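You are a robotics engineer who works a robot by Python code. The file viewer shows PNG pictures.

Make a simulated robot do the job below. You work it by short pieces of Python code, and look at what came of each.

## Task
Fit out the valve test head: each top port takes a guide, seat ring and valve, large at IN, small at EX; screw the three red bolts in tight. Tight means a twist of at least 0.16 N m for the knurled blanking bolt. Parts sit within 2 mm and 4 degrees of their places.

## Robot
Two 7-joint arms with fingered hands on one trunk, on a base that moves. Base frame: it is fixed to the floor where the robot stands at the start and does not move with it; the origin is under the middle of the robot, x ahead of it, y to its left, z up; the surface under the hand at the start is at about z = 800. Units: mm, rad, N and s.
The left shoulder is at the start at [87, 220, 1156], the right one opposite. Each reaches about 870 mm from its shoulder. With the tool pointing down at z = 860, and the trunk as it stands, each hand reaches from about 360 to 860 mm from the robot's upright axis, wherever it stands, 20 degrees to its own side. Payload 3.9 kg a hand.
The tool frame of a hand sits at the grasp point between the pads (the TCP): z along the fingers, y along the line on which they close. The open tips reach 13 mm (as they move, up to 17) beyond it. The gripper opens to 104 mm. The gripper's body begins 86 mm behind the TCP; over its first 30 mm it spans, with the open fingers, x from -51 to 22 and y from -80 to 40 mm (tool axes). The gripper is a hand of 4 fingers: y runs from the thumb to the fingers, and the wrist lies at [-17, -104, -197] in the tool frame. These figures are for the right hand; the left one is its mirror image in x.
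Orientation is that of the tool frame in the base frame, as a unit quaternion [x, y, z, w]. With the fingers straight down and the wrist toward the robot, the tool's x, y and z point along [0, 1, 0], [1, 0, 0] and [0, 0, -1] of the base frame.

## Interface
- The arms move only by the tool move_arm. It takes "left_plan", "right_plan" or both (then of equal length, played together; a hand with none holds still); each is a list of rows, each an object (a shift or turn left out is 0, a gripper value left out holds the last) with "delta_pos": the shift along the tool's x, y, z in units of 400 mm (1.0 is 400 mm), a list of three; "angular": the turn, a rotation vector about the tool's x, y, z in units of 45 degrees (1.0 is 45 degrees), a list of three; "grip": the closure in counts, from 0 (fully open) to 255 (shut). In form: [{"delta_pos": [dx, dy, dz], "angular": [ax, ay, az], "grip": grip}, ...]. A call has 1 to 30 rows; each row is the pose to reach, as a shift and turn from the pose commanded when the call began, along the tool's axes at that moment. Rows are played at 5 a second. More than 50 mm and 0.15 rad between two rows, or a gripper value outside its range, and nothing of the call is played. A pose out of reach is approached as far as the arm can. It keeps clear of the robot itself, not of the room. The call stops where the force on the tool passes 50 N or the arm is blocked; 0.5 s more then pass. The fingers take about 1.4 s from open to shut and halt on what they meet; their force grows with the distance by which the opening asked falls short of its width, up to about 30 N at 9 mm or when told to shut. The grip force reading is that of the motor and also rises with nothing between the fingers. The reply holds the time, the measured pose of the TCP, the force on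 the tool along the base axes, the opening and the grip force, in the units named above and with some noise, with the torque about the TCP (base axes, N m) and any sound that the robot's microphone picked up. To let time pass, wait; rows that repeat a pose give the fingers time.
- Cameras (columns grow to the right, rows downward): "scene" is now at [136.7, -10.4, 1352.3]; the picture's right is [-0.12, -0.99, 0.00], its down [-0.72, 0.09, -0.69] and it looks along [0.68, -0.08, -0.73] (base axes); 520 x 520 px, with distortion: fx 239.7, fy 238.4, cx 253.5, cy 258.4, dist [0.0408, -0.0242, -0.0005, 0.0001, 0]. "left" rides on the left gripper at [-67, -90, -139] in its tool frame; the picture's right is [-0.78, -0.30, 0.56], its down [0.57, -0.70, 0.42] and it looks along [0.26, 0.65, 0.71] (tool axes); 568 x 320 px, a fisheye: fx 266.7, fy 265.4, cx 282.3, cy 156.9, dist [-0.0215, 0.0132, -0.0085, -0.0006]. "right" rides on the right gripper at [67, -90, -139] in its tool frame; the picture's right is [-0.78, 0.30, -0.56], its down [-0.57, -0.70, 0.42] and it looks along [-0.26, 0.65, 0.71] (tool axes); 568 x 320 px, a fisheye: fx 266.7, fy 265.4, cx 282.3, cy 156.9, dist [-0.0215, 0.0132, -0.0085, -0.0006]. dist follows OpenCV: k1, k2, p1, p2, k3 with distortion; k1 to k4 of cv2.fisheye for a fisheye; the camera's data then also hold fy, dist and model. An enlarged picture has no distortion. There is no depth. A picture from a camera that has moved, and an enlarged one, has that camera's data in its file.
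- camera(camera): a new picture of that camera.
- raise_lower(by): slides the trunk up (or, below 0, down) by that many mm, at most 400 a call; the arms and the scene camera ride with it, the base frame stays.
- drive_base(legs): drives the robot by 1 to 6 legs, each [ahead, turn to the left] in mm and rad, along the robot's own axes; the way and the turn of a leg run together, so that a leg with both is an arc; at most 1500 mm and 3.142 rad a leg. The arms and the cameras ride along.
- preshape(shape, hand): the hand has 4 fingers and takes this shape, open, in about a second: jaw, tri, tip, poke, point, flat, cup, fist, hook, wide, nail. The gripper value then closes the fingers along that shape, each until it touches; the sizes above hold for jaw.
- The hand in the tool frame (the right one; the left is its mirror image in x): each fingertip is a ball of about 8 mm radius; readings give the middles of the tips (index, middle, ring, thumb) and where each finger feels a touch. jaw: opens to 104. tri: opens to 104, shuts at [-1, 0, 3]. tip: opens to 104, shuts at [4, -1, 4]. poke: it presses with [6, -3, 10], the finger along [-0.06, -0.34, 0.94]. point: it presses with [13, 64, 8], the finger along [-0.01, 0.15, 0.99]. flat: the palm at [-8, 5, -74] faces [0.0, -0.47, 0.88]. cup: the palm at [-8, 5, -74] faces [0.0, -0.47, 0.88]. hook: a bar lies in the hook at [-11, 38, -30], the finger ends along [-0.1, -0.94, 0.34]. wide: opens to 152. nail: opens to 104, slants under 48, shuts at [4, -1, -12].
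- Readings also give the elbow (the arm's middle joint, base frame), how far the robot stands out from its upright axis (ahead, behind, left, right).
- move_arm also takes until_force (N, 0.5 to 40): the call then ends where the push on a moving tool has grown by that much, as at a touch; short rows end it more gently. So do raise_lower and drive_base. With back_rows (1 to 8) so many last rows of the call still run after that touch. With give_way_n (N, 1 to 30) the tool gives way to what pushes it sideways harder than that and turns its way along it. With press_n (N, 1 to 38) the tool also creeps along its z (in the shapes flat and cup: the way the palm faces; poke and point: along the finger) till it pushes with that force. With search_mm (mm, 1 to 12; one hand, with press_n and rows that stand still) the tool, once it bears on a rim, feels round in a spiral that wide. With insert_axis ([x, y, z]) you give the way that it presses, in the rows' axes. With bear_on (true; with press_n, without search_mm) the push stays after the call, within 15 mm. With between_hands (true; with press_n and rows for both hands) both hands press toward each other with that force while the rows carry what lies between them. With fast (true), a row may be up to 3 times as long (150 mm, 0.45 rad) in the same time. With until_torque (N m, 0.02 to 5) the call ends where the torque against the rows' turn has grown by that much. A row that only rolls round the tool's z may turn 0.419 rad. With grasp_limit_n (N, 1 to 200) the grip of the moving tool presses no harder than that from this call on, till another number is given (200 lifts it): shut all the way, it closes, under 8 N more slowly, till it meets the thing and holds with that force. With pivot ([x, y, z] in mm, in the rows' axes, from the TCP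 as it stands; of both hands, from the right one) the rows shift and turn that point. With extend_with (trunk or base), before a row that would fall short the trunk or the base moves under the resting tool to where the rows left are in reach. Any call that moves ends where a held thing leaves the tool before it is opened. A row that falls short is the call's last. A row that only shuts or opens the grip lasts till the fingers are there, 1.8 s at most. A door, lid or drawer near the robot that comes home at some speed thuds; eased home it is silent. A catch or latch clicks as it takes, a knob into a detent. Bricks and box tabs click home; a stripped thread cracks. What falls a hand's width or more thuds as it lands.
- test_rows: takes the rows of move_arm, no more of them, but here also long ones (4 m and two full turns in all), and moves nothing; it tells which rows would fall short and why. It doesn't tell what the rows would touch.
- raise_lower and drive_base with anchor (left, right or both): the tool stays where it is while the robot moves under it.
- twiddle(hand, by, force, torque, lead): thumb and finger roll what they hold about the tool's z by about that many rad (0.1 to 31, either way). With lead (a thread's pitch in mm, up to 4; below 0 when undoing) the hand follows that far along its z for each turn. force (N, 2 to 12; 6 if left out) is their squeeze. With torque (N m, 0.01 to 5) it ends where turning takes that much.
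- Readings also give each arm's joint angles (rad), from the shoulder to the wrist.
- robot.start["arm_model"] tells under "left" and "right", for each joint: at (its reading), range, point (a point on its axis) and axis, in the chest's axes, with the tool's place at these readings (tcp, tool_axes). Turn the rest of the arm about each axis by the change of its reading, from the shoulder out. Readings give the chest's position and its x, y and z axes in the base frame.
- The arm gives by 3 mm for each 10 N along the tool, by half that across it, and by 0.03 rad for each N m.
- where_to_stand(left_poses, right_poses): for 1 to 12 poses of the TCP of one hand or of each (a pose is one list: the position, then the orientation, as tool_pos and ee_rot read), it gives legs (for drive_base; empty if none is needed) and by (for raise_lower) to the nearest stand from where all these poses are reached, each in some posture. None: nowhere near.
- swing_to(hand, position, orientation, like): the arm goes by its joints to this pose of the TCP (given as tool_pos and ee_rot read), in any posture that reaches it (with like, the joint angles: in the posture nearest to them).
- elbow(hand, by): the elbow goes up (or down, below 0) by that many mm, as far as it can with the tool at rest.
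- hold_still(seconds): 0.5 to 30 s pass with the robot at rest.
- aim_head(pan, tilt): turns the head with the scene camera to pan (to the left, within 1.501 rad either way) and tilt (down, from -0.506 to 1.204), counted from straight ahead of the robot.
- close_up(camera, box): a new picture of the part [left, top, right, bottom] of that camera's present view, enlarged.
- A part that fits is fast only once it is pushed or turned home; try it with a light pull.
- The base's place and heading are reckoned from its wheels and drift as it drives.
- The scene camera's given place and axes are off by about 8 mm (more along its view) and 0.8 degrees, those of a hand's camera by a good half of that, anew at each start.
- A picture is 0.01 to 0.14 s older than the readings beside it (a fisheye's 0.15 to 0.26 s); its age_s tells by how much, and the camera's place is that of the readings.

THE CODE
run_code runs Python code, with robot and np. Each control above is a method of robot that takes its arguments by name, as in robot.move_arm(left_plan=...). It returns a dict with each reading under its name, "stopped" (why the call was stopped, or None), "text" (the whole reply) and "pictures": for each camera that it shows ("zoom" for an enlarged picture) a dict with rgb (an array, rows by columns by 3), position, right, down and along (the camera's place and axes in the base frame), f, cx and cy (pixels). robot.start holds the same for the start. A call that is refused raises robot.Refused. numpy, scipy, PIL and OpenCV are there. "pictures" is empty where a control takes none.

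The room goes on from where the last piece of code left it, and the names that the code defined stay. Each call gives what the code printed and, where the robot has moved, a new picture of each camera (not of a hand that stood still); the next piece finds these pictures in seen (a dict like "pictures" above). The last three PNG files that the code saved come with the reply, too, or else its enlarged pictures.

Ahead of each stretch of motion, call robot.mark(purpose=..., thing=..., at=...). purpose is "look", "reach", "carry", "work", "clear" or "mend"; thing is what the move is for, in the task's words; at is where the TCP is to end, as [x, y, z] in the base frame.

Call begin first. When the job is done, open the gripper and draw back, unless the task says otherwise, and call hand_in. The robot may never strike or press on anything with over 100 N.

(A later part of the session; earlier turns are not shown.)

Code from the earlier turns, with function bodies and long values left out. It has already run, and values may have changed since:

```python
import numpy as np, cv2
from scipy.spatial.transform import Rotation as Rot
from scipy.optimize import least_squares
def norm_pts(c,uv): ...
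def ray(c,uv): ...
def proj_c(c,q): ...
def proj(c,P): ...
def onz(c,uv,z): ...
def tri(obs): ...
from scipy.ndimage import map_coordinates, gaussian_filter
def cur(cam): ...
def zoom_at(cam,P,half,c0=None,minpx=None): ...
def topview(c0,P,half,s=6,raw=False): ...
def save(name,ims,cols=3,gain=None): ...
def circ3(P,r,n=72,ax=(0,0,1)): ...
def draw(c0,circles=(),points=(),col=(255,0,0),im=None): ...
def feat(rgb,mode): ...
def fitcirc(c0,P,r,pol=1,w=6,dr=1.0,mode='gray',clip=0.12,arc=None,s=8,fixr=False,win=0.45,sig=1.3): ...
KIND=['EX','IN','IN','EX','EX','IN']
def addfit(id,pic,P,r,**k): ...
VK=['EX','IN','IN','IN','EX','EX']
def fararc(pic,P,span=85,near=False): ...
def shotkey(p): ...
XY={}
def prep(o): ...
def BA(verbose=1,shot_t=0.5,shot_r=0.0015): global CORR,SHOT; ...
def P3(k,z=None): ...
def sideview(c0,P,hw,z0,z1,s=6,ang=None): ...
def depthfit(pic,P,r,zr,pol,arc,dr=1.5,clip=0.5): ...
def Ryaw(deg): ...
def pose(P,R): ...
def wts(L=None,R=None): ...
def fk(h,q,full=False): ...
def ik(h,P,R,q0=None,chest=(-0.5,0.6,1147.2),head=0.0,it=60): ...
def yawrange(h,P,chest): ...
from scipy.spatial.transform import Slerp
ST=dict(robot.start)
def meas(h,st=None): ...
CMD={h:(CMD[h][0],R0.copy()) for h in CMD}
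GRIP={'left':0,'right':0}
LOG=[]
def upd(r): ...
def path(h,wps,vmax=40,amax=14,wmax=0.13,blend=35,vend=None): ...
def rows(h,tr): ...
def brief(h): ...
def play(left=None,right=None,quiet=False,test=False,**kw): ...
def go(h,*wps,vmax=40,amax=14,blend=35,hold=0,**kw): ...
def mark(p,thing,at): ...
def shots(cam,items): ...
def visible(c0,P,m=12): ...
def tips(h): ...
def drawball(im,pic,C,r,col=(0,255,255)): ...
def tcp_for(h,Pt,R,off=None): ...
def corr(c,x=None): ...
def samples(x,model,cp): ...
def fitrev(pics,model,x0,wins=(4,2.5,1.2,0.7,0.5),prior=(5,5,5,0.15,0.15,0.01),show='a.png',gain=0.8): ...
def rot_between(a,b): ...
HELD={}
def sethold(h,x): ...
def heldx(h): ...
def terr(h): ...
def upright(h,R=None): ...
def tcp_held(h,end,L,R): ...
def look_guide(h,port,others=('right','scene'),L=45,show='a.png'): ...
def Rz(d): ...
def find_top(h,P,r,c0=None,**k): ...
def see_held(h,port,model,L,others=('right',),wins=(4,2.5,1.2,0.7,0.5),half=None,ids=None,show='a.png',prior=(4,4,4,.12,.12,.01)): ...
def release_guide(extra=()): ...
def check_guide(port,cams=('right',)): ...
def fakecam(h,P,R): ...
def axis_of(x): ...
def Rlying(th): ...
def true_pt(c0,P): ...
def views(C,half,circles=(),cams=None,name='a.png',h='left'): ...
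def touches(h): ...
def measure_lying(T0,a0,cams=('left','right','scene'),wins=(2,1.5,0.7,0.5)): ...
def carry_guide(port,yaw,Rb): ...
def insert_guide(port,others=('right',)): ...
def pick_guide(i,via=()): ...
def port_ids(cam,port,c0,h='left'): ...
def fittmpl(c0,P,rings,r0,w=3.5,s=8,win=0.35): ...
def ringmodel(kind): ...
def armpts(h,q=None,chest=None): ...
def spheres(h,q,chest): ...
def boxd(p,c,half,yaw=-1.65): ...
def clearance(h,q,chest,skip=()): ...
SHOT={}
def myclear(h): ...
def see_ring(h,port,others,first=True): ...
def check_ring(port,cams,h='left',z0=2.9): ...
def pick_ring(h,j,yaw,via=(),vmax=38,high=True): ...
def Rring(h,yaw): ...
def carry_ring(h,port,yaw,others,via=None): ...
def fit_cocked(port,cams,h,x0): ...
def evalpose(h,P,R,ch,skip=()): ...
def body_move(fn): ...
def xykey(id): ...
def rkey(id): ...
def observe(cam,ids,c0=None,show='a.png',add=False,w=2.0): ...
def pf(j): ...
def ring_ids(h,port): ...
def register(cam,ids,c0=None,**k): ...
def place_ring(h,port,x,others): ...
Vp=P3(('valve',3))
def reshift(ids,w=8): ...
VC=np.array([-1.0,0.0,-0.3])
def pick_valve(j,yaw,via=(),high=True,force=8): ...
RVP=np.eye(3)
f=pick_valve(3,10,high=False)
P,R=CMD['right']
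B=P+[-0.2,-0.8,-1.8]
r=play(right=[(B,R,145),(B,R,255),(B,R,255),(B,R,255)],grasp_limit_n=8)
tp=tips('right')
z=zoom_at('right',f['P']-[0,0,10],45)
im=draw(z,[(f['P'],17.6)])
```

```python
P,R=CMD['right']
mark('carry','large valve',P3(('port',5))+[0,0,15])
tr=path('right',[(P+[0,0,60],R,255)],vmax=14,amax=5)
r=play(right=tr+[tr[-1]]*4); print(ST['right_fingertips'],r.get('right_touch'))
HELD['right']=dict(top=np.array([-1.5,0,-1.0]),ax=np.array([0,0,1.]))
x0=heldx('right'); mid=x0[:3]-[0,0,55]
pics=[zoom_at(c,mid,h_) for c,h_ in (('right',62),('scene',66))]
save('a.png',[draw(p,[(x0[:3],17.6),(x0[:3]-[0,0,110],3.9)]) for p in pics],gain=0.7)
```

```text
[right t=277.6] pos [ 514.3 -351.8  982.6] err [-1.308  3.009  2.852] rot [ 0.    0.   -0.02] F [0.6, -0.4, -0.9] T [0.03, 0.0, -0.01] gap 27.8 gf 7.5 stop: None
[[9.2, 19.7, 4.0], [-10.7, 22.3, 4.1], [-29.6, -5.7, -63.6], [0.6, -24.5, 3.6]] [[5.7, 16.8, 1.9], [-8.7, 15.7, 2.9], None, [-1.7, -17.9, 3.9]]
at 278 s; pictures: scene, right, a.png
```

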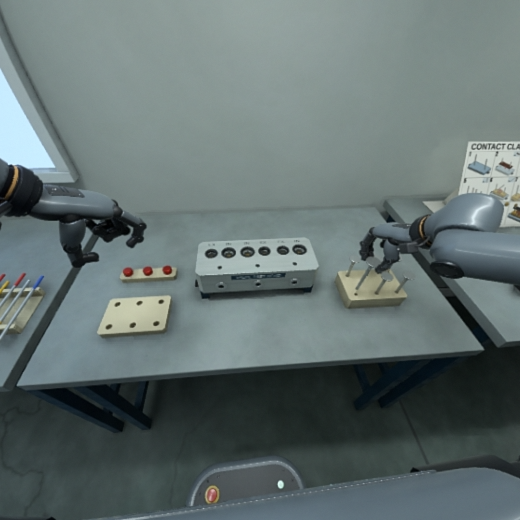

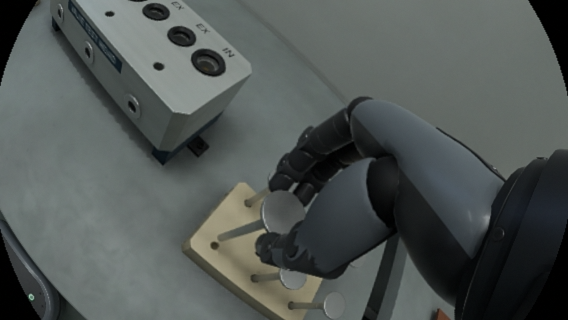

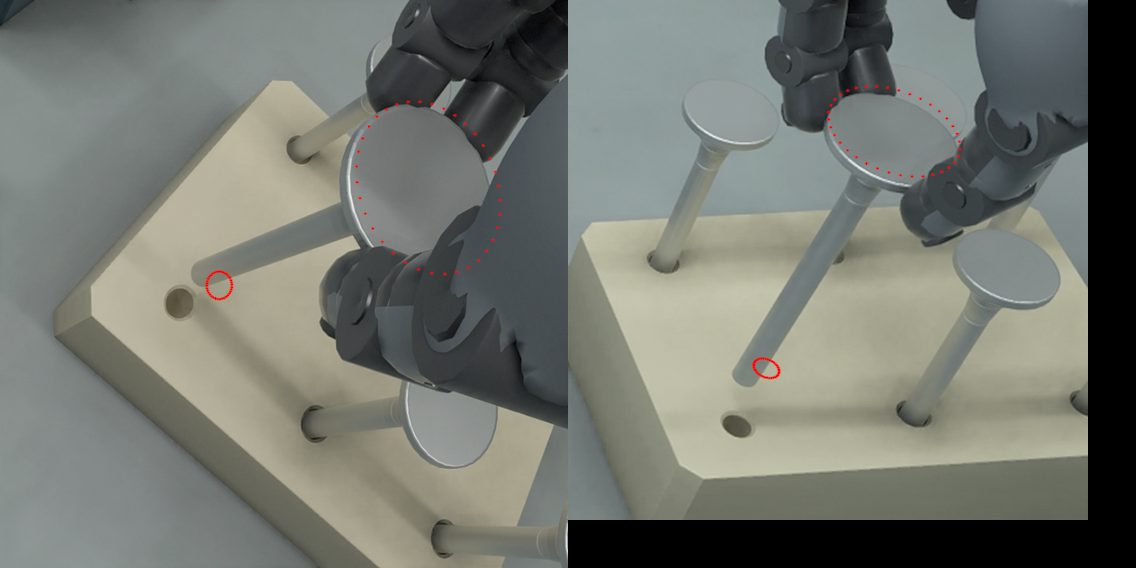

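```python
VL=113.0
def valvemodel(kind,L=None,smax=None,end=True):
    L=L or VL; ro=18.0 if kind=='IN' else 15.0
    M=[dict(t='circ',s=0.4,r=ro,arc='far',pol=0,thr=0.1,cap=0.5,span=88,n=16),dict(t='circ',s=2.9,r=ro,arc='near',pol=0,thr=0.1,cap=0.5,span=80,n=20),
       dict(t='side',s=(34,smax or L-3),r=3.9,n=24,pol=0,thr=0.05,cap=0.3)]
    if end: M.append(dict(t='circ',s=L-0.6,r=3.85,arc='near',pol=0,thr=0.05,cap=0.3,n=10,end=True,span=70))
    return M
x,sd,stats,_=fitrev(pics,valvemodel('IN'),x0+np.r_[0,0,-1,0.02,0.04,0],wins=(4,2.5,1.2,0.7,0.5),prior=(3,3,3,.1,.1,6),show=None); print(x,sd,stats)
sethold('right',x)
def carry_valve(port,yaw):
    h='right'; Pp=P3(('port',port)); Pn,Rn=CMD[h]; R=upright(h,Ryaw(yaw)@RVP)
    hov=tcp_held(h,Pp+[0,0,14],VL,R)-terr(h)*[0.5,0.5,0]
    mark('carry',('large' if KIND[port]=='IN' else 'small')+' valve',tcp_held(h,Pp+[0,0,15-VL],VL,R))
    d=hov-Pn; d[2]=0; u=d/np.linalg.norm(d)
    tr=path(h,[(np.r_[Pn[:2],1066],),(hov-u*30+[0,0,18],R),(hov,R)],vmax=34,amax=7,blend=22)
    t=play(right=tr,test=True); assert 'every row is in reach' in t, t
    r=play(right=tr+[tr[-1]]*4); print(r.get(h+'_touch')); assert not r['stopped']
carry_valve(5,10)
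x0=heldx('right'); mid=x0[:3]-[0,0,60]; ids=ring_ids('right',5)
pics=[]
for c in ('right','left','scene'):
    k=register(c,ids[c]); pics.append(zoom_at(c,mid,66,k))
x,sd,stats,_=fitrev(pics,valvemodel('IN'),x0,wins=(4,2.5,1.2,0.7,0.5),prior=(3,3,3,.1,.1,6)); print(x,x-x0,sd,stats,x[:3]+axis_of(x)*(VL+x[5])-P3(('port',5)))
```

```text
[ 514.958 -353.867  981.464   -0.008    0.061   -4.586] [0.274 0.155 0.404 0.004 0.003 0.997] ['68/94', '60/94']
held {'top': array([-2.15 ,  0.289,  1.136]), 'ax': array([0.062, 0.003, 0.998])}
[right t=281.7] pos [ 635.  -202.2 1048.8] err [-2.073  3.765  0.645] rot [-0.05  0.29 -0.1 ] F [0.4, 0.2, -1.1] T [-0.02, 0.04, -0.02] gap 28.8 gf 8.3 stop: None
[[6.1, 15.5, 0.2], [-10.0, 16.3, 2.1], None, [-0.3, -17.3, 1.5]]
 reg right [ 0.01 -0.22  0.07] [-0.4 -0.2 -0.2] {'s2': 0.5, 's3': 0.6, 'h1': 0.4, 'h2': 0.2}
 reg left [-0.04 -0.05  0.03] [-0.3  0.1 -0.1] {'s2': 0.8, 's3': 0.7, 's4': 0.6, 'h0': 0.3, 'h1': 0.3, 'h2': 0.3}
 reg scene [-0.    0.    0.04] [-0.   0.1 -0.1] {'s0': 0.6, 's1': 0.6, 's3': 0.5, 'h0': 0.3, 'h1': 0.5}
[ 640.222 -207.073 1045.266   -0.053    0.023   -4.176] [ 4.555 -2.741 -2.532 -0.053  0.023 -4.176] [0.243 0.183 0.273 0.003 0.002 0.407] ['23/94', '23/94', '28/94'] [-2.602  2.016 16.469]
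at 282 s; pictures: scene, right, a.png
```

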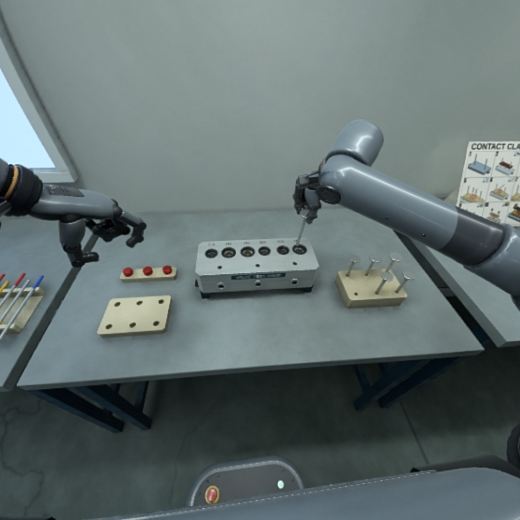

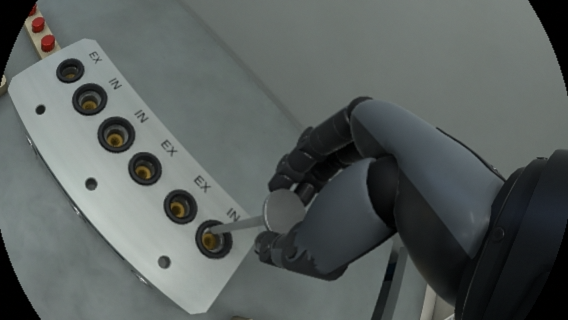

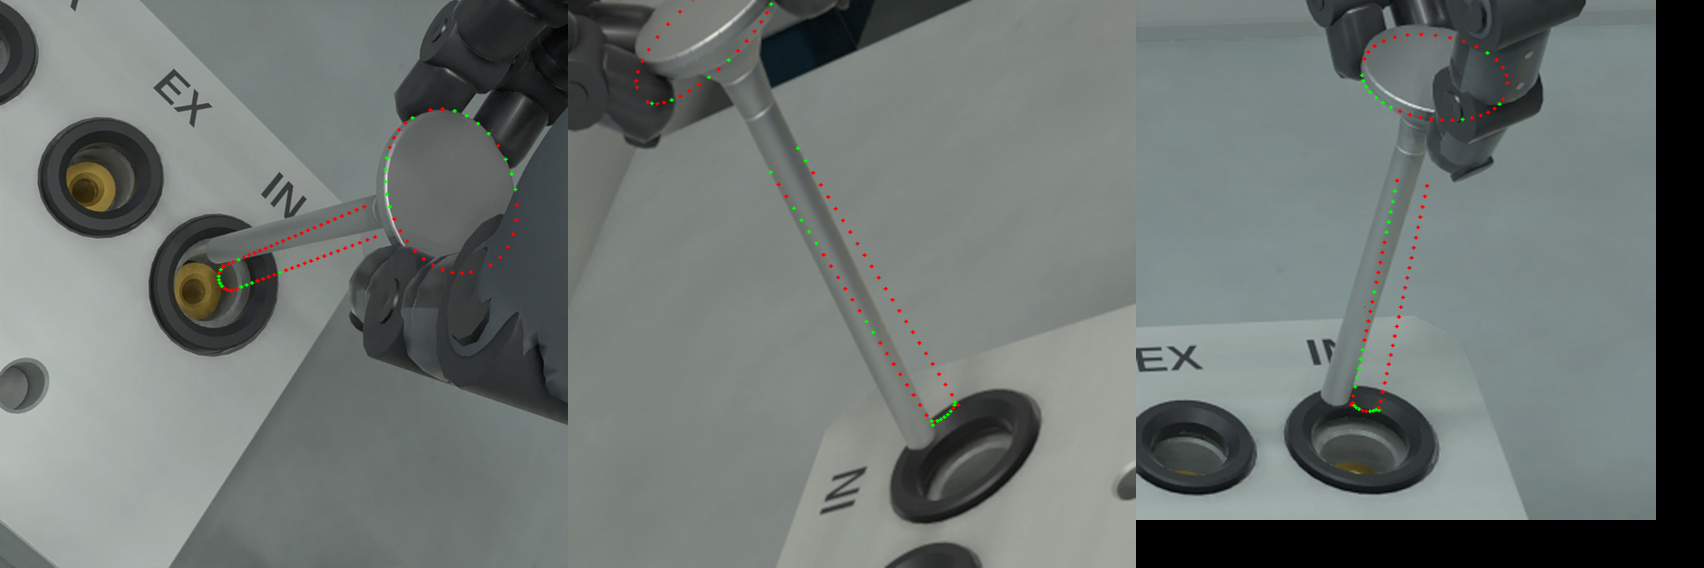

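```python
def coarse_stem(pics,x0,L,s0=30,s1=None,rt=3,re=16,dz=1.0,r=3.9):
    s1=s1 or L-4; S=np.linspace(s0,s1,14); u0=axis_of(x0); T0=x0[:3]; E0=T0+u0*L
    ot=np.arange(-rt,rt+.1,1.0); oe=np.arange(-re,re+.1,1.0)
    A,B,Cx,D=np.meshgrid(ot,ot,oe,oe,indexing='ij'); T=np.c_[T0[0]+A.ravel(),T0[1]+B.ravel(),np.full(A.size,T0[2])]; E=np.c_[E0[0]+Cx.ravel(),E0[1]+D.ravel(),np.full(A.size,E0[2])]
    tot=np.zeros(len(T))
    for p in pics:
        c=corr(p); v=c['position']-(T0+E0)/2; n=np.cross(u0,v); n/=np.linalg.norm(n)
        sc=c['f']/(-v@c['along']); g=gaussian_filter(feat(p['rgb'],'gray'),max(1,0.35*sc)); nn=proj(c,(T0+E0)/2+n)[0]-proj(c,(T0+E0)/2)[0]; nn/=np.linalg.norm(nn)
        gy,gx=np.gradient(g); G=np.clip(np.abs(gx*nn[0]+gy*nn[1])*sc,0,0.12); H,W=G.shape
        for s in S:
            Cc=T+(E-T)*s/L
            for sg in (1,-1):
                uv=np.rint(proj(c,Cc+sg*r*n)).astype(int); ok=(uv[:,0]>=0)&(uv[:,0]<W)&(uv[:,1]>=0)&(uv[:,1]<H)
                tot[ok]+=G[uv[ok,1],uv[ok,0]]
    k=tot.argmax(); d=E[k]-T[k]
    return np.r_[T[k],d[0]/-d[2],d[1]/-d[2],0]
def see_valve(port,kind,cams=('right','left','scene'),coarse=True,dl=0.01,smax=None,end=True,half=66,show='a.png'):
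    h='right'; x0=heldx(h); ids=ring_ids(h,port); pics=[]; Lv=smax or VL
    for c in cams:
        k=register(c,ids[c],verbose=False); pics.append(zoom_at(c,x0[:3]+axis_of(x0)*Lv*0.52,half,k))
    x1=coarse_stem(pics,x0,VL,s1=smax) if coarse else x0
    x,sd,stats,_=fitrev(pics,valvemodel(kind,smax=smax,end=end),x1,wins=(2.5,1.5,0.8,0.5),prior=(3,3,3,.05,.05,dl),show=show)
    print(' valve',x,'moved',(x-x0)[:5],stats,'tip-port',x[:3]+axis_of(x)*(VL+x[5])-P3(('port',port)))
    sethold(h,x); return x
x=see_valve(5,'IN',dl=6,show=None)
upd(robot.hold_still(seconds=0.7)); brief('right'); print(LOG[-1].get('right_touch'))
x=see_valve(5,'IN',dl=6)
```

```text
valve [ 634.026 -204.465 1050.911    0.04     0.07     2.468] moved [-1.64  -0.132  3.113  0.04   0.07 ] ['64/94', '73/94', '78/94'] tip-port [ 1.509 10.131 15.658]
held {'top': array([-2.188, -1.358, -1.975]), 'ax': array([0.123, 0.054, 0.991])}
[right t=282.4] pos [ 635.  -202.  1048.9] err [-2.073  3.965  0.745] rot [-0.05  0.29 -0.1 ] F [-0.1, -0.5, -0.8] T [0.05, -0.04, -0.01] gap 28.7 gf 7.4 stop: None
[[6.3, 15.9, -1.0], [-10.5, 17.2, 1.6], None, [-1.5, -18.5, 1.9]]
 valve [ 634.325 -204.773 1051.058    0.039    0.071    2.322] moved [ 0.299 -0.507  0.047 -0.001  0.002] ['70/94', '75/94', '75/94'] tip-port [ 1.715 10.012 15.962]
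held {'top': array([-2.741, -1.153, -1.989]), 'ax': array([0.125, 0.054, 0.991])}
at 282 s; pictures: scene, a.png
```

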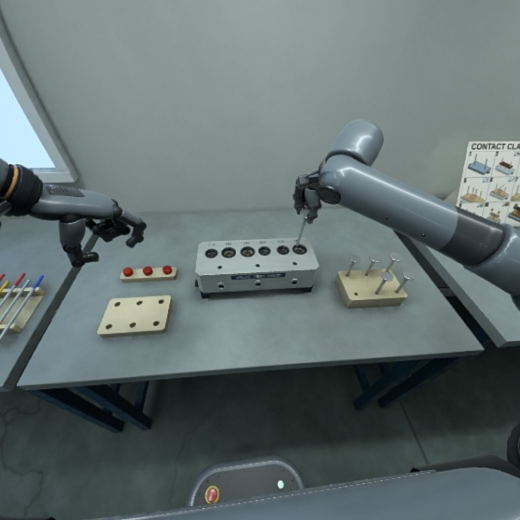

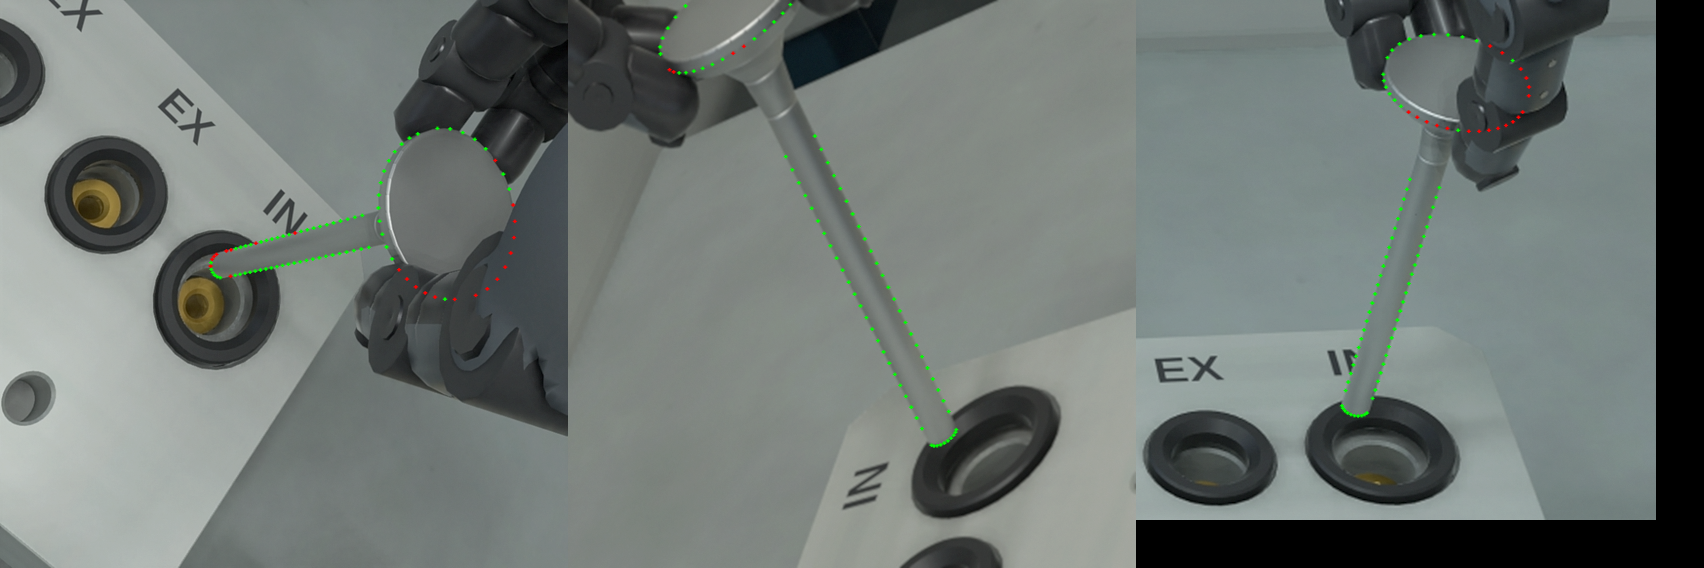

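```python
VL=115.0
def valve_to_mouth(port,z=1.0):
    h='right'; R1=upright(h); Pp=P3(('port',port)); P,R=CMD[h]; Et=HELD[h]['top']+HELD[h]['ax']*VL
    E0=meas(h)[0]+R@Et; d=Pp+[0,0,z]-E0; sl=Slerp([0,1],Rot.from_matrix([R,R1])); tr=[]
    n=4
    for k in range(1,n+1):
        s=k/n; sx=min(1,s*1.35); Rk=sl(sx).as_matrix(); tr.append((P+R@Et-Rk@Et+np.r_[d[:2]*sx,d[2]*s**1.5],Rk,255))
    play(right=tr+[tr[-1]]*4)
    return see_valve(port,KIND[port],smax=VL-8,end=False)
x=valve_to_mouth(5)
```

```text
[right t=284.1] pos [ 634.9 -205.7 1033.3] err [-4.846  2.248  0.266] rot [ 0.14 -0.32  0.01] F [-0.2, 0.1, -1.2] T [0.01, -0.02, 0.0] gap 28.9 gf 7.6 stop: None
 valve [ 636.846 -207.969 1035.592    0.011    0.009    0.   ] moved [ 2.533  0.342 -0.082  0.011  0.009] ['49/84', '70/84', '61/84'] tip-port [ 1.006 -0.328  0.451]
held {'top': array([-2.846,  1.403, -2.031]), 'ax': array([0.132, 0.066, 0.989])}
at 284 s; pictures: scene, right, a.png
```

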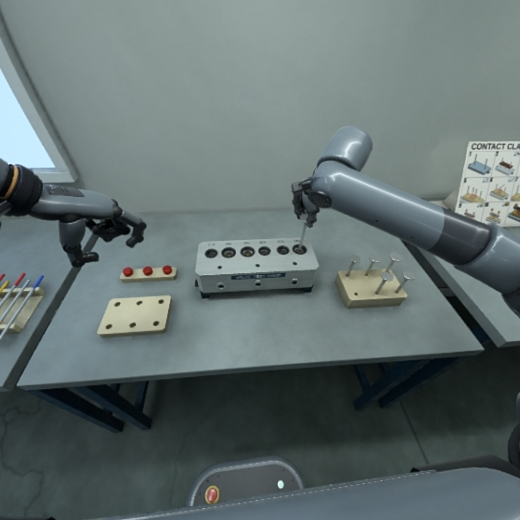

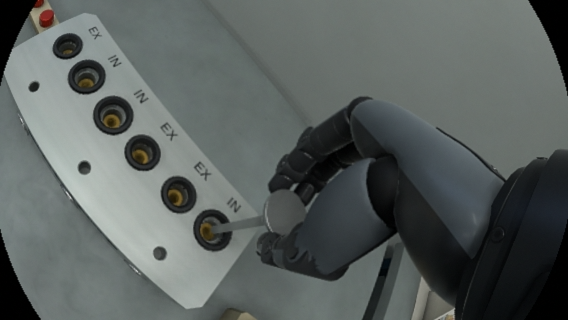

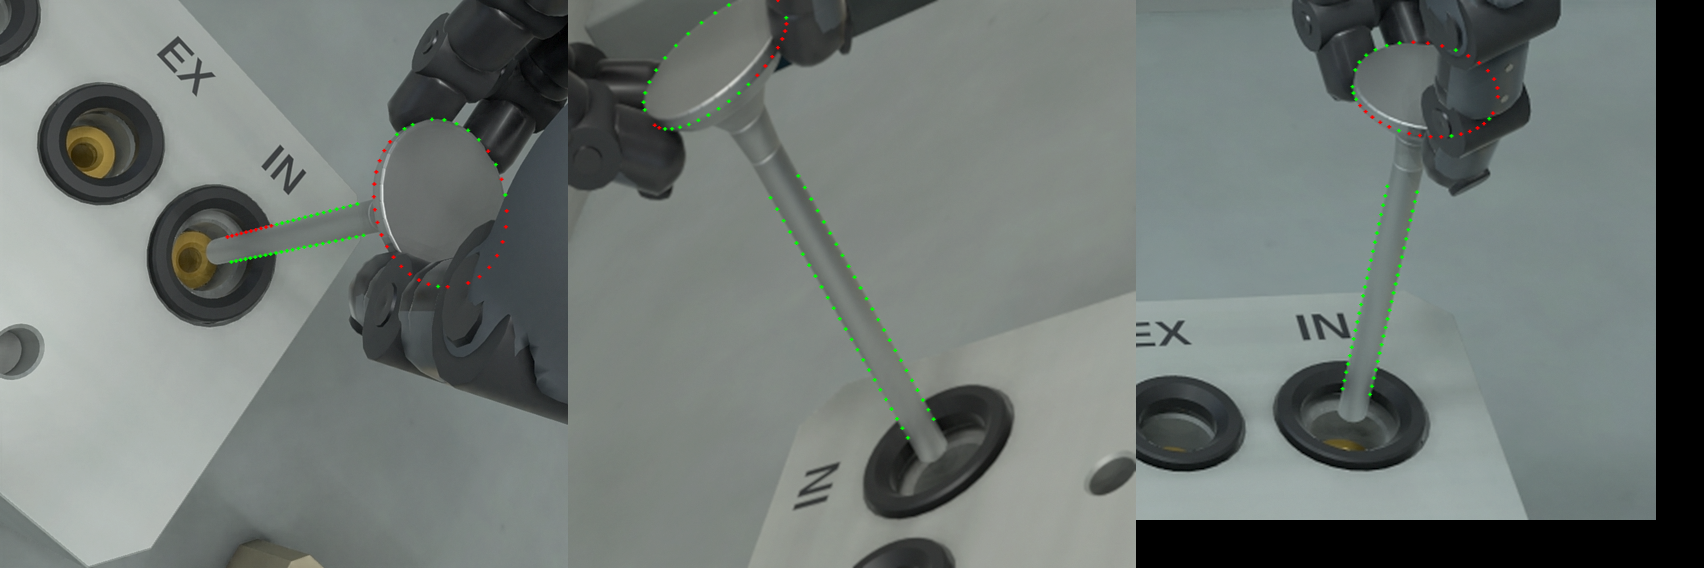

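```python
def valve_enter(port,x,depth=32):
    h='right'; Pp=P3(('port',port)); P,R=CMD[h]; tip=x[:3]+axis_of(x)*VL; d=Pp-tip; dt=Pp-x[:3]
    assert np.hypot(*d[:2])<3.5
    D=depth-d[2]; tr=[]
    for z in np.linspace(0,D,9)[1:]:
        w=np.clip((z+d[2]-20)/40,0,1); c=d[:2]*0.75*(1-w)+dt[:2]*0.75*w
        tr.append((P+[c[0],c[1],-z],R,255))
    z0=meas(h)[0][2]
    r=play(right=tr+[tr[-1]],until_force=2.5); print(r.get('right_touch'),'tip depth',d[2]+z0-meas(h)[0][2]); return r
r=valve_enter(5,x)
x=see_valve(5,'IN',smax=72,end=False,half=52,coarse=False)
```

```text
[right t=286.4] pos [ 636.8 -205.  1002.2] err [-2.472  2.466  1.617] rot [ 0.14 -0.32  0.01] F [0.3, -0.2, -1.3] T [0.0, -0.02, 0.01] gap 14.7 gf 7.4 stop: None
[[5.5, 16.2, -15.1], [-9.9, 10.4, -3.8], None, [-1.4, -14.1, -15.5]] tip depth 30.64934835639474
 valve [ 640.162 -207.365 1003.434   -0.059    0.053    0.   ] moved [ 1.416 -0.095 -1.058 -0.069  0.044] ['36/84', '50/84', '60/84'] tip-port [ -3.631   5.273 -31.364]
held {'top': array([-3.058,  2.836, -1.014]), 'ax': array([0.186, 0.005, 0.983])}
at 286 s; pictures: scene, right, a.png
```

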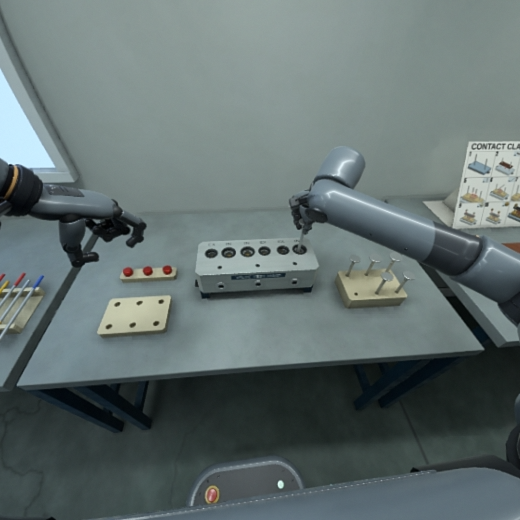

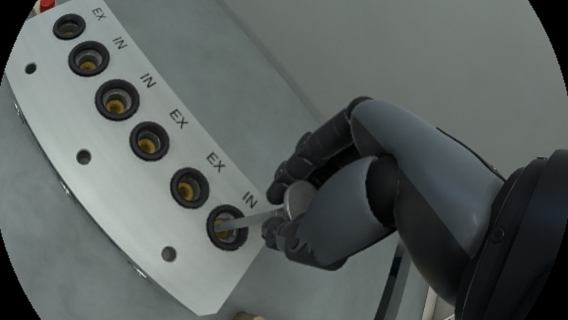

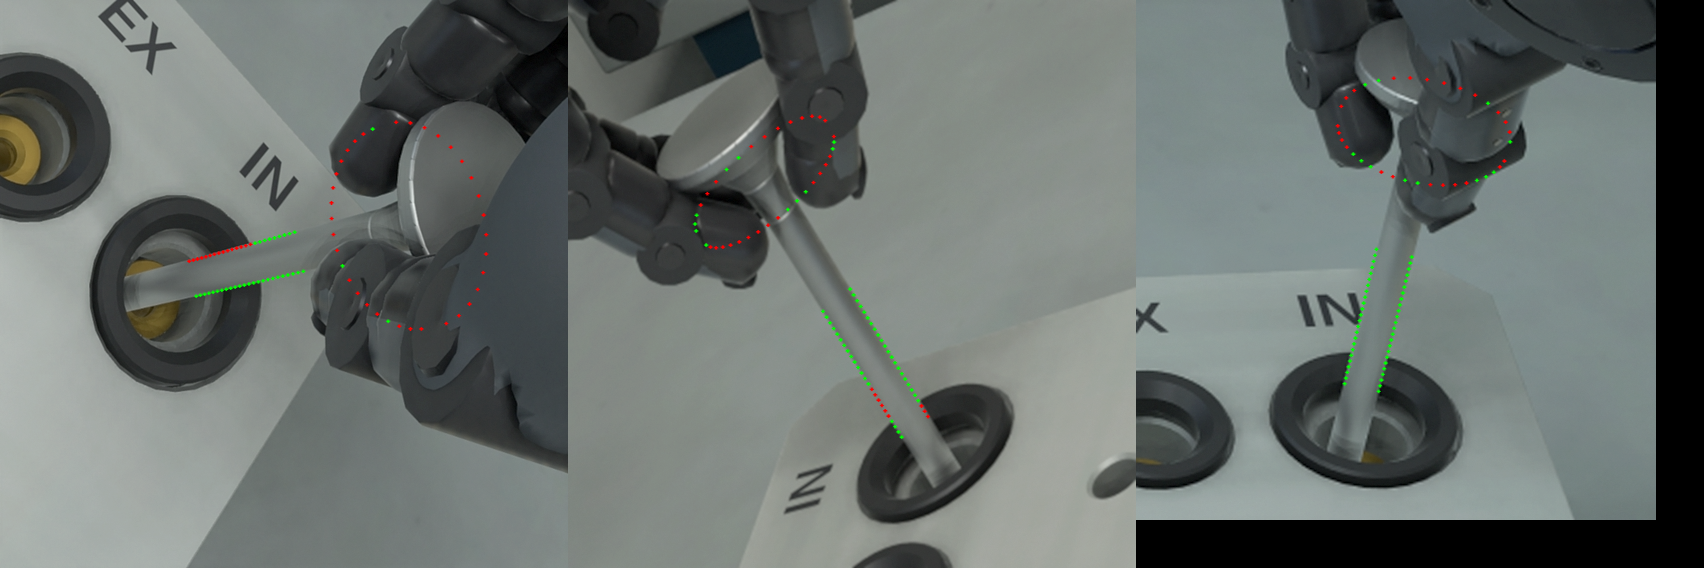

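```python
sethold('right',np.array([641.0,-208.1,1017.5,-0.059,0.053,0]))
x=see_valve(5,'IN',smax=88,end=False,half=60,coarse=False)
print(ST['right_fingertips'])
Pp=P3(('port',5)); z=zoom_at('right',Pp-[0,0,12],20); save('b.png',[draw(z,[(Pp-[0,0,17.7],5.7),(x[:3]+axis_of(x)*VL,3.9)])],gain=0.7)
```

```text
held {'top': array([ -5.677,   2.78 , -14.879]), 'ax': array([0.186, 0.005, 0.982])}
 valve [ 641.467 -208.596 1018.486   -0.066    0.061    0.   ] moved [ 0.467 -0.496  0.986 -0.007  0.008] ['50/84', '61/84', '62/84'] tip-port [ -3.159   4.936 -16.21 ]
held {'top': array([ -6.368,   3.102, -15.804]), 'ax': array([ 0.195, -0.001,  0.981])}
[[8.3, 11.1, 3.5], [-10.4, 12.1, 2.2], [-29.4, -3.9, -65.2], [1.1, -11.6, 1.2]]
at 286 s; pictures: a.png, b.png
```

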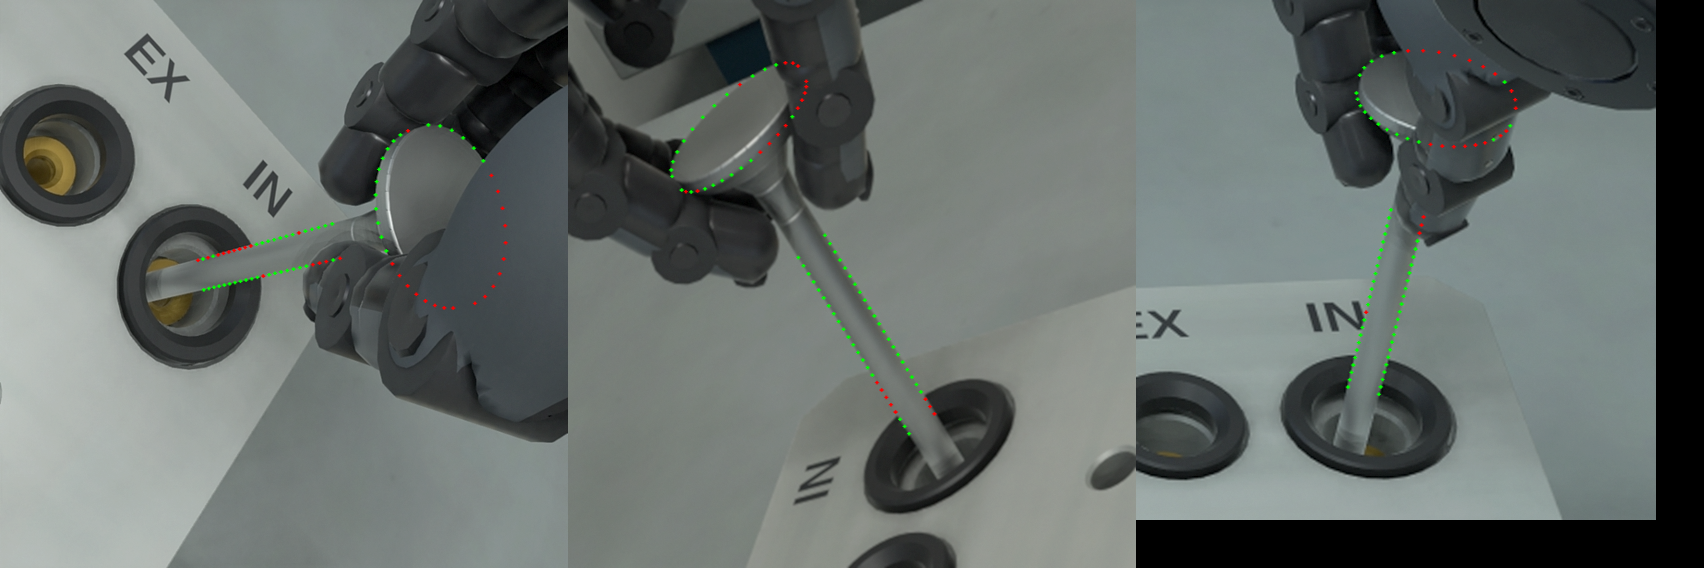

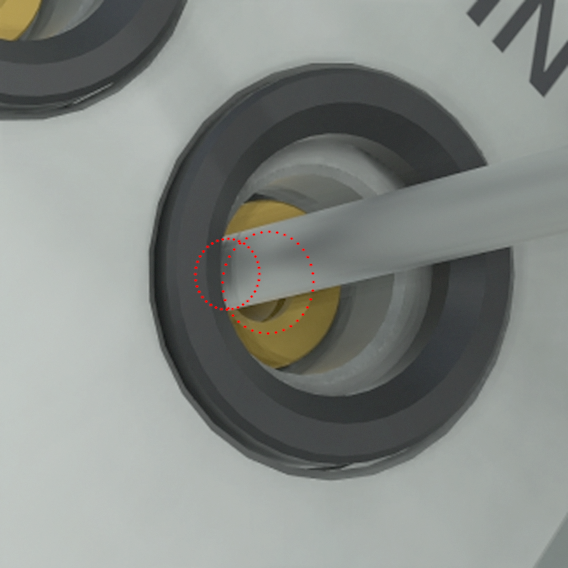

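```python
print(brief('right'))
print(HELD)
```

```text
[right t=286.4] pos [ 636.8 -205.  1002.2] err [-2.472  2.466  1.617] rot [ 0.14 -0.32  0.01] F [0.3, -0.2, -1.3] T [0.0, -0.02, 0.01] gap 14.7 gf 7.4 stop: None
None
{'left': {'top': array([ -5.475,  -0.364, -13.942]), 'ax': array([ 0.004, -0.023,  1.   ])}, 'right': {'top': array([ -6.368,   3.102, -15.804]), 'ax': array([ 0.195, -0.001,  0.981])}}
at 286 s; pictures: none, as the robot has not moved
```

```python
x=see_valve(5,'IN',coarse=False,smax=92,end=False,show='a.png')
ims=[robot.camera(camera=c)['pictures'][c]['rgb'] for c in ('right','left')]
from PIL import Image
Image.fromarray(np.vstack(ims)).resize((568*2,640*2)).save('b.png')
print(ST['right_fingertips'], ST.get('right_touch'))
```

```text
 valve [ 641.516 -208.689 1018.392   -0.065    0.06     0.   ] moved [ 0.049 -0.092 -0.094  0.001 -0.   ] ['48/84', '63/84', '62/84'] tip-port [ -3.049   4.794 -16.311]
held {'top': array([ -6.454,   3.139, -15.7  ]), 'ax': array([ 0.194, -0.   ,  0.981])}
[[8.3, 11.1, 3.5], [-10.4, 12.1, 2.2], [-29.4, -3.9, -65.2], [1.1, -11.6, 1.2]] [[5.5, 16.2, -15.1], [-9.9, 10.4, -3.8], None, [-1.4, -14.1, -15.5]]
at 286 s; pictures: a.png, b.png
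```

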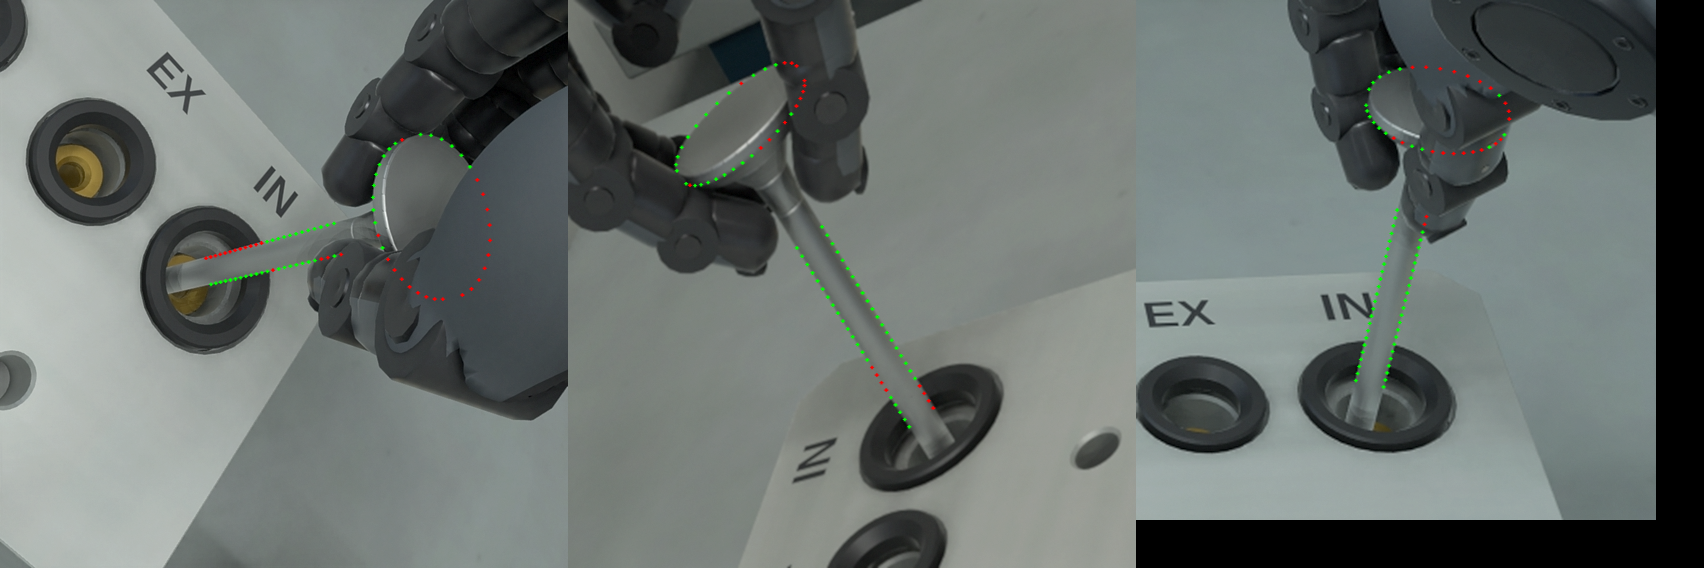

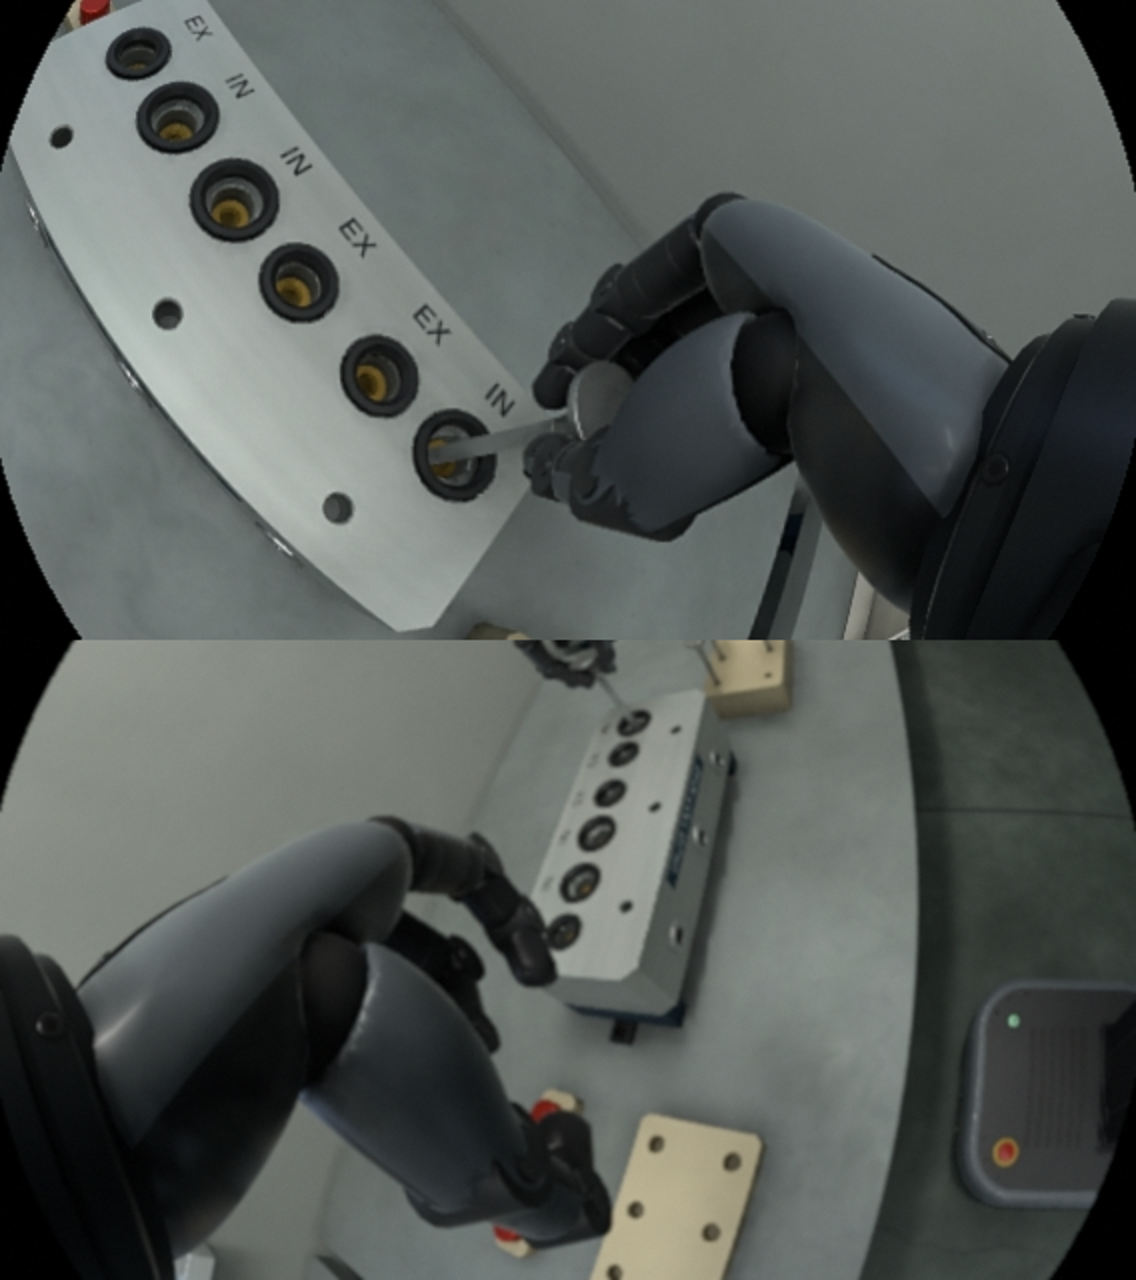

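```python
h='right'; port=5; Pp=P3(('port',port))
R1=upright(h); P,R=CMD[h]; Et=HELD[h]['top']+HELD[h]['ax']*VL
E0=meas(h)[0]+R@Et; d=Pp+[0,0,-12.5]-E0; print('d',d)
sl=Slerp([0,1],Rot.from_matrix([R,R1])); tr=[]
for s,sz in ((0.1,0.7),(0.4,1.0),(0.75,1.0),(1.0,1.0)):
    Rk=sl(s).as_matrix(); tr.append((P+R@Et-Rk@Et+np.r_[d[:2]*s,d[2]*sz],Rk,255))
print([t[0].round(1) for t in tr])
mark('mend','large valve',tr[-1][0]+terr(h))
play(right=tr+[tr[-1]]*4)
print(ST['right_fingertips'], ST.get('right_touch'))
x=see_valve(5,'IN',coarse=True,smax=92,end=False,show='a.png')
```

```text
d [ 3.049 -4.794  3.811]
[array([ 638.9, -207.4, 1003.3]), array([ 637.9, -207. , 1004.5]), array([ 636.8, -206.6, 1004.5]), array([ 635.9, -206.4, 1004.4])]
[right t=288.2] pos [ 631.6 -204.4 1005.8] err [-4.312  1.957  1.42 ] rot [ 0.12  0.   -0.08] F [0.1, -0.8, -1.2] T [-0.01, 0.01, 0.01] gap 10.5 gf 8.2 stop: None
[[7.8, 9.7, 4.1], [-10.9, 10.8, 3.3], [-29.4, -3.9, -65.2], [-0.4, -12.0, 2.2]] [[3.1, 15.5, -16.2], [-10.5, 9.1, -2.6], None, [-1.8, -15.3, -15.1]]
 valve [ 636.701 -208.43  1023.893   -0.039    0.05     0.   ] moved [ 1.455 -1.327  1.437 -0.039  0.05 ] ['49/84', '67/84', '55/84'] tip-port [ -4.839   3.956 -11.028]
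held {'top': array([ -8.259,   4.348, -16.807]), 'ax': array([ 0.249, -0.03 ,  0.968])}
at 288 s; pictures: scene, right, a.png
```

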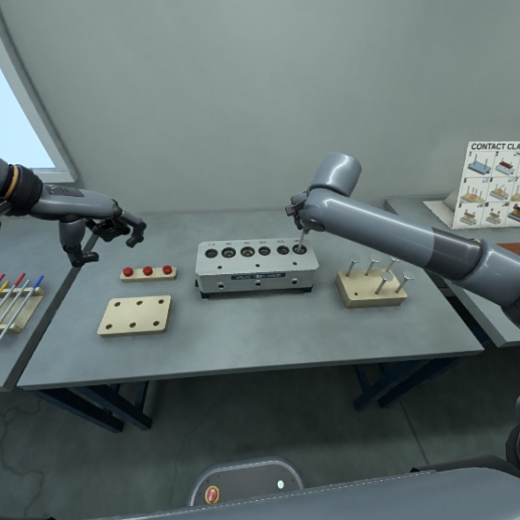

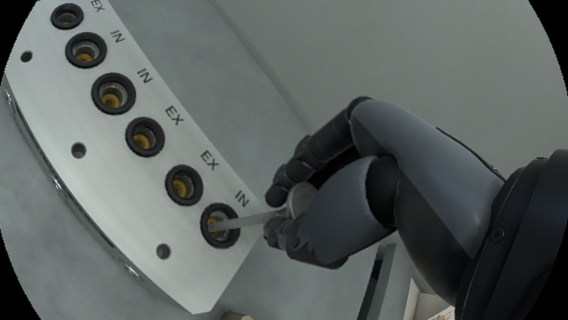

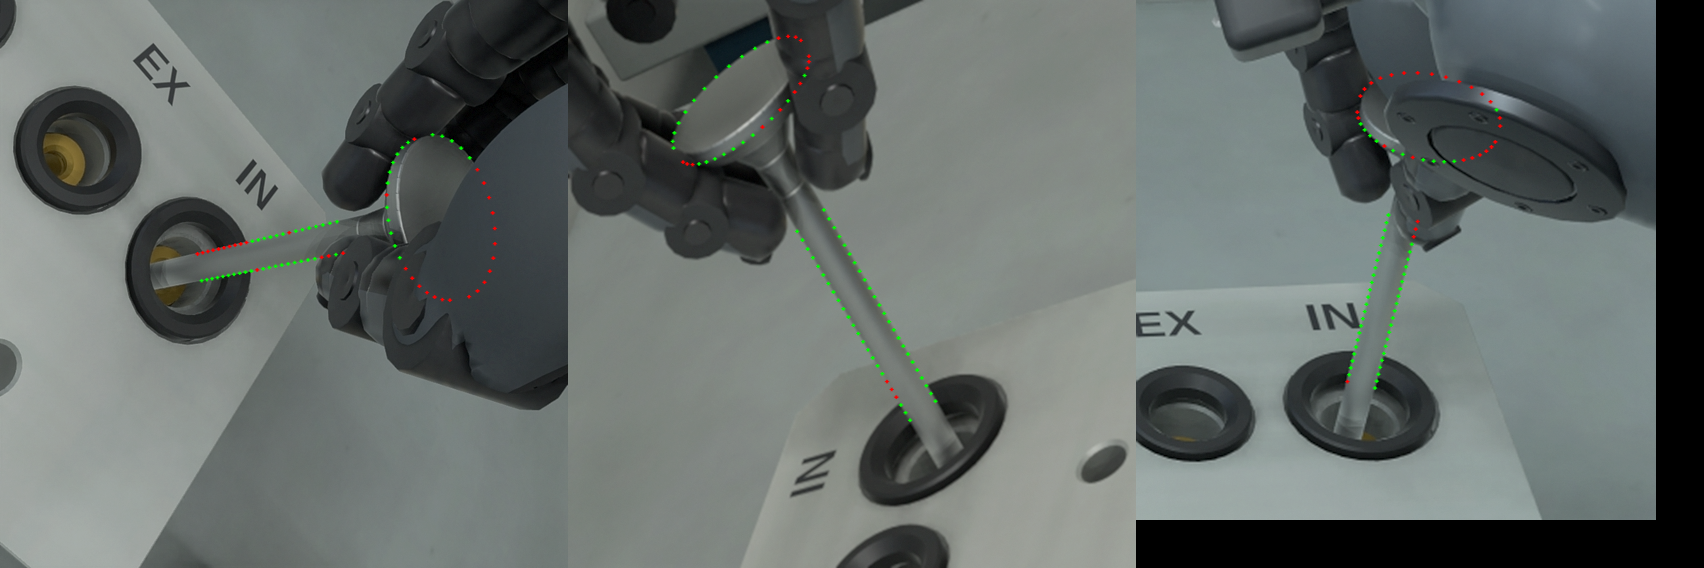

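```python
def centre_tip(port,zt,gain=1.0,g=255,hold=4,**kw):
    h='right'; Pp=P3(('port',port))
    R1=upright(h); P,R=CMD[h]; Et=HELD[h]['top']+HELD[h]['ax']*VL
    E0=meas(h)[0]+R@Et; d=Pp+[0,0,zt]-E0; d[:2]*=gain; print('d',d)
    sl=Slerp([0,1],Rot.from_matrix([R,R1])); tr=[]
    for s in (0.35,0.75,1.0):
        Rk=sl(s).as_matrix(); tr.append((P+R@Et-Rk@Et+d*s,Rk,g))
    print([t[0].round(1) for t in tr])
    return play(right=tr+[tr[-1]]*hold,**kw)
centre_tip(5,-13.0)
print(ST['right_fingertips'], ST.get('right_touch'))
x=see_valve(5,'IN',coarse=True,smax=92,end=False,show='a.png')
```

```text
d [ 4.839 -3.956 -1.972]
[array([ 636.3, -206. , 1003.7]), array([ 636.7, -205.7, 1002.8]), array([ 637. , -205.4, 1002.3])]
[right t=289.7] pos [ 633.1 -202.1 1002.4] err [-3.906  3.342  0.124] rot [-0.07 -0.01 -0.13] F [0.4, 0.4, -0.4] T [-0.01, 0.0, -0.01] gap 11.0 gf 7.8 stop: None
[[8.1, 8.8, 2.7], [-10.9, 10.8, 3.3], [-29.4, -3.9, -65.2], [-0.3, -11.2, 0.8]] [[3.4, 17.1, -16.7], [-9.7, 8.7, -2.1], None, [-1.4, -13.0, -15.6]]
 valve [ 636.274 -205.707 1022.155    0.004    0.049    0.   ] moved [-1.218 -0.498  1.298  0.004  0.049] ['51/84', '64/84', '54/84'] tip-port [ -0.343   6.471 -12.862]
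held {'top': array([ -8.866,   3.102, -18.031]), 'ax': array([ 0.294, -0.018,  0.956])}
at 290 s; pictures: scene, right, a.png
```

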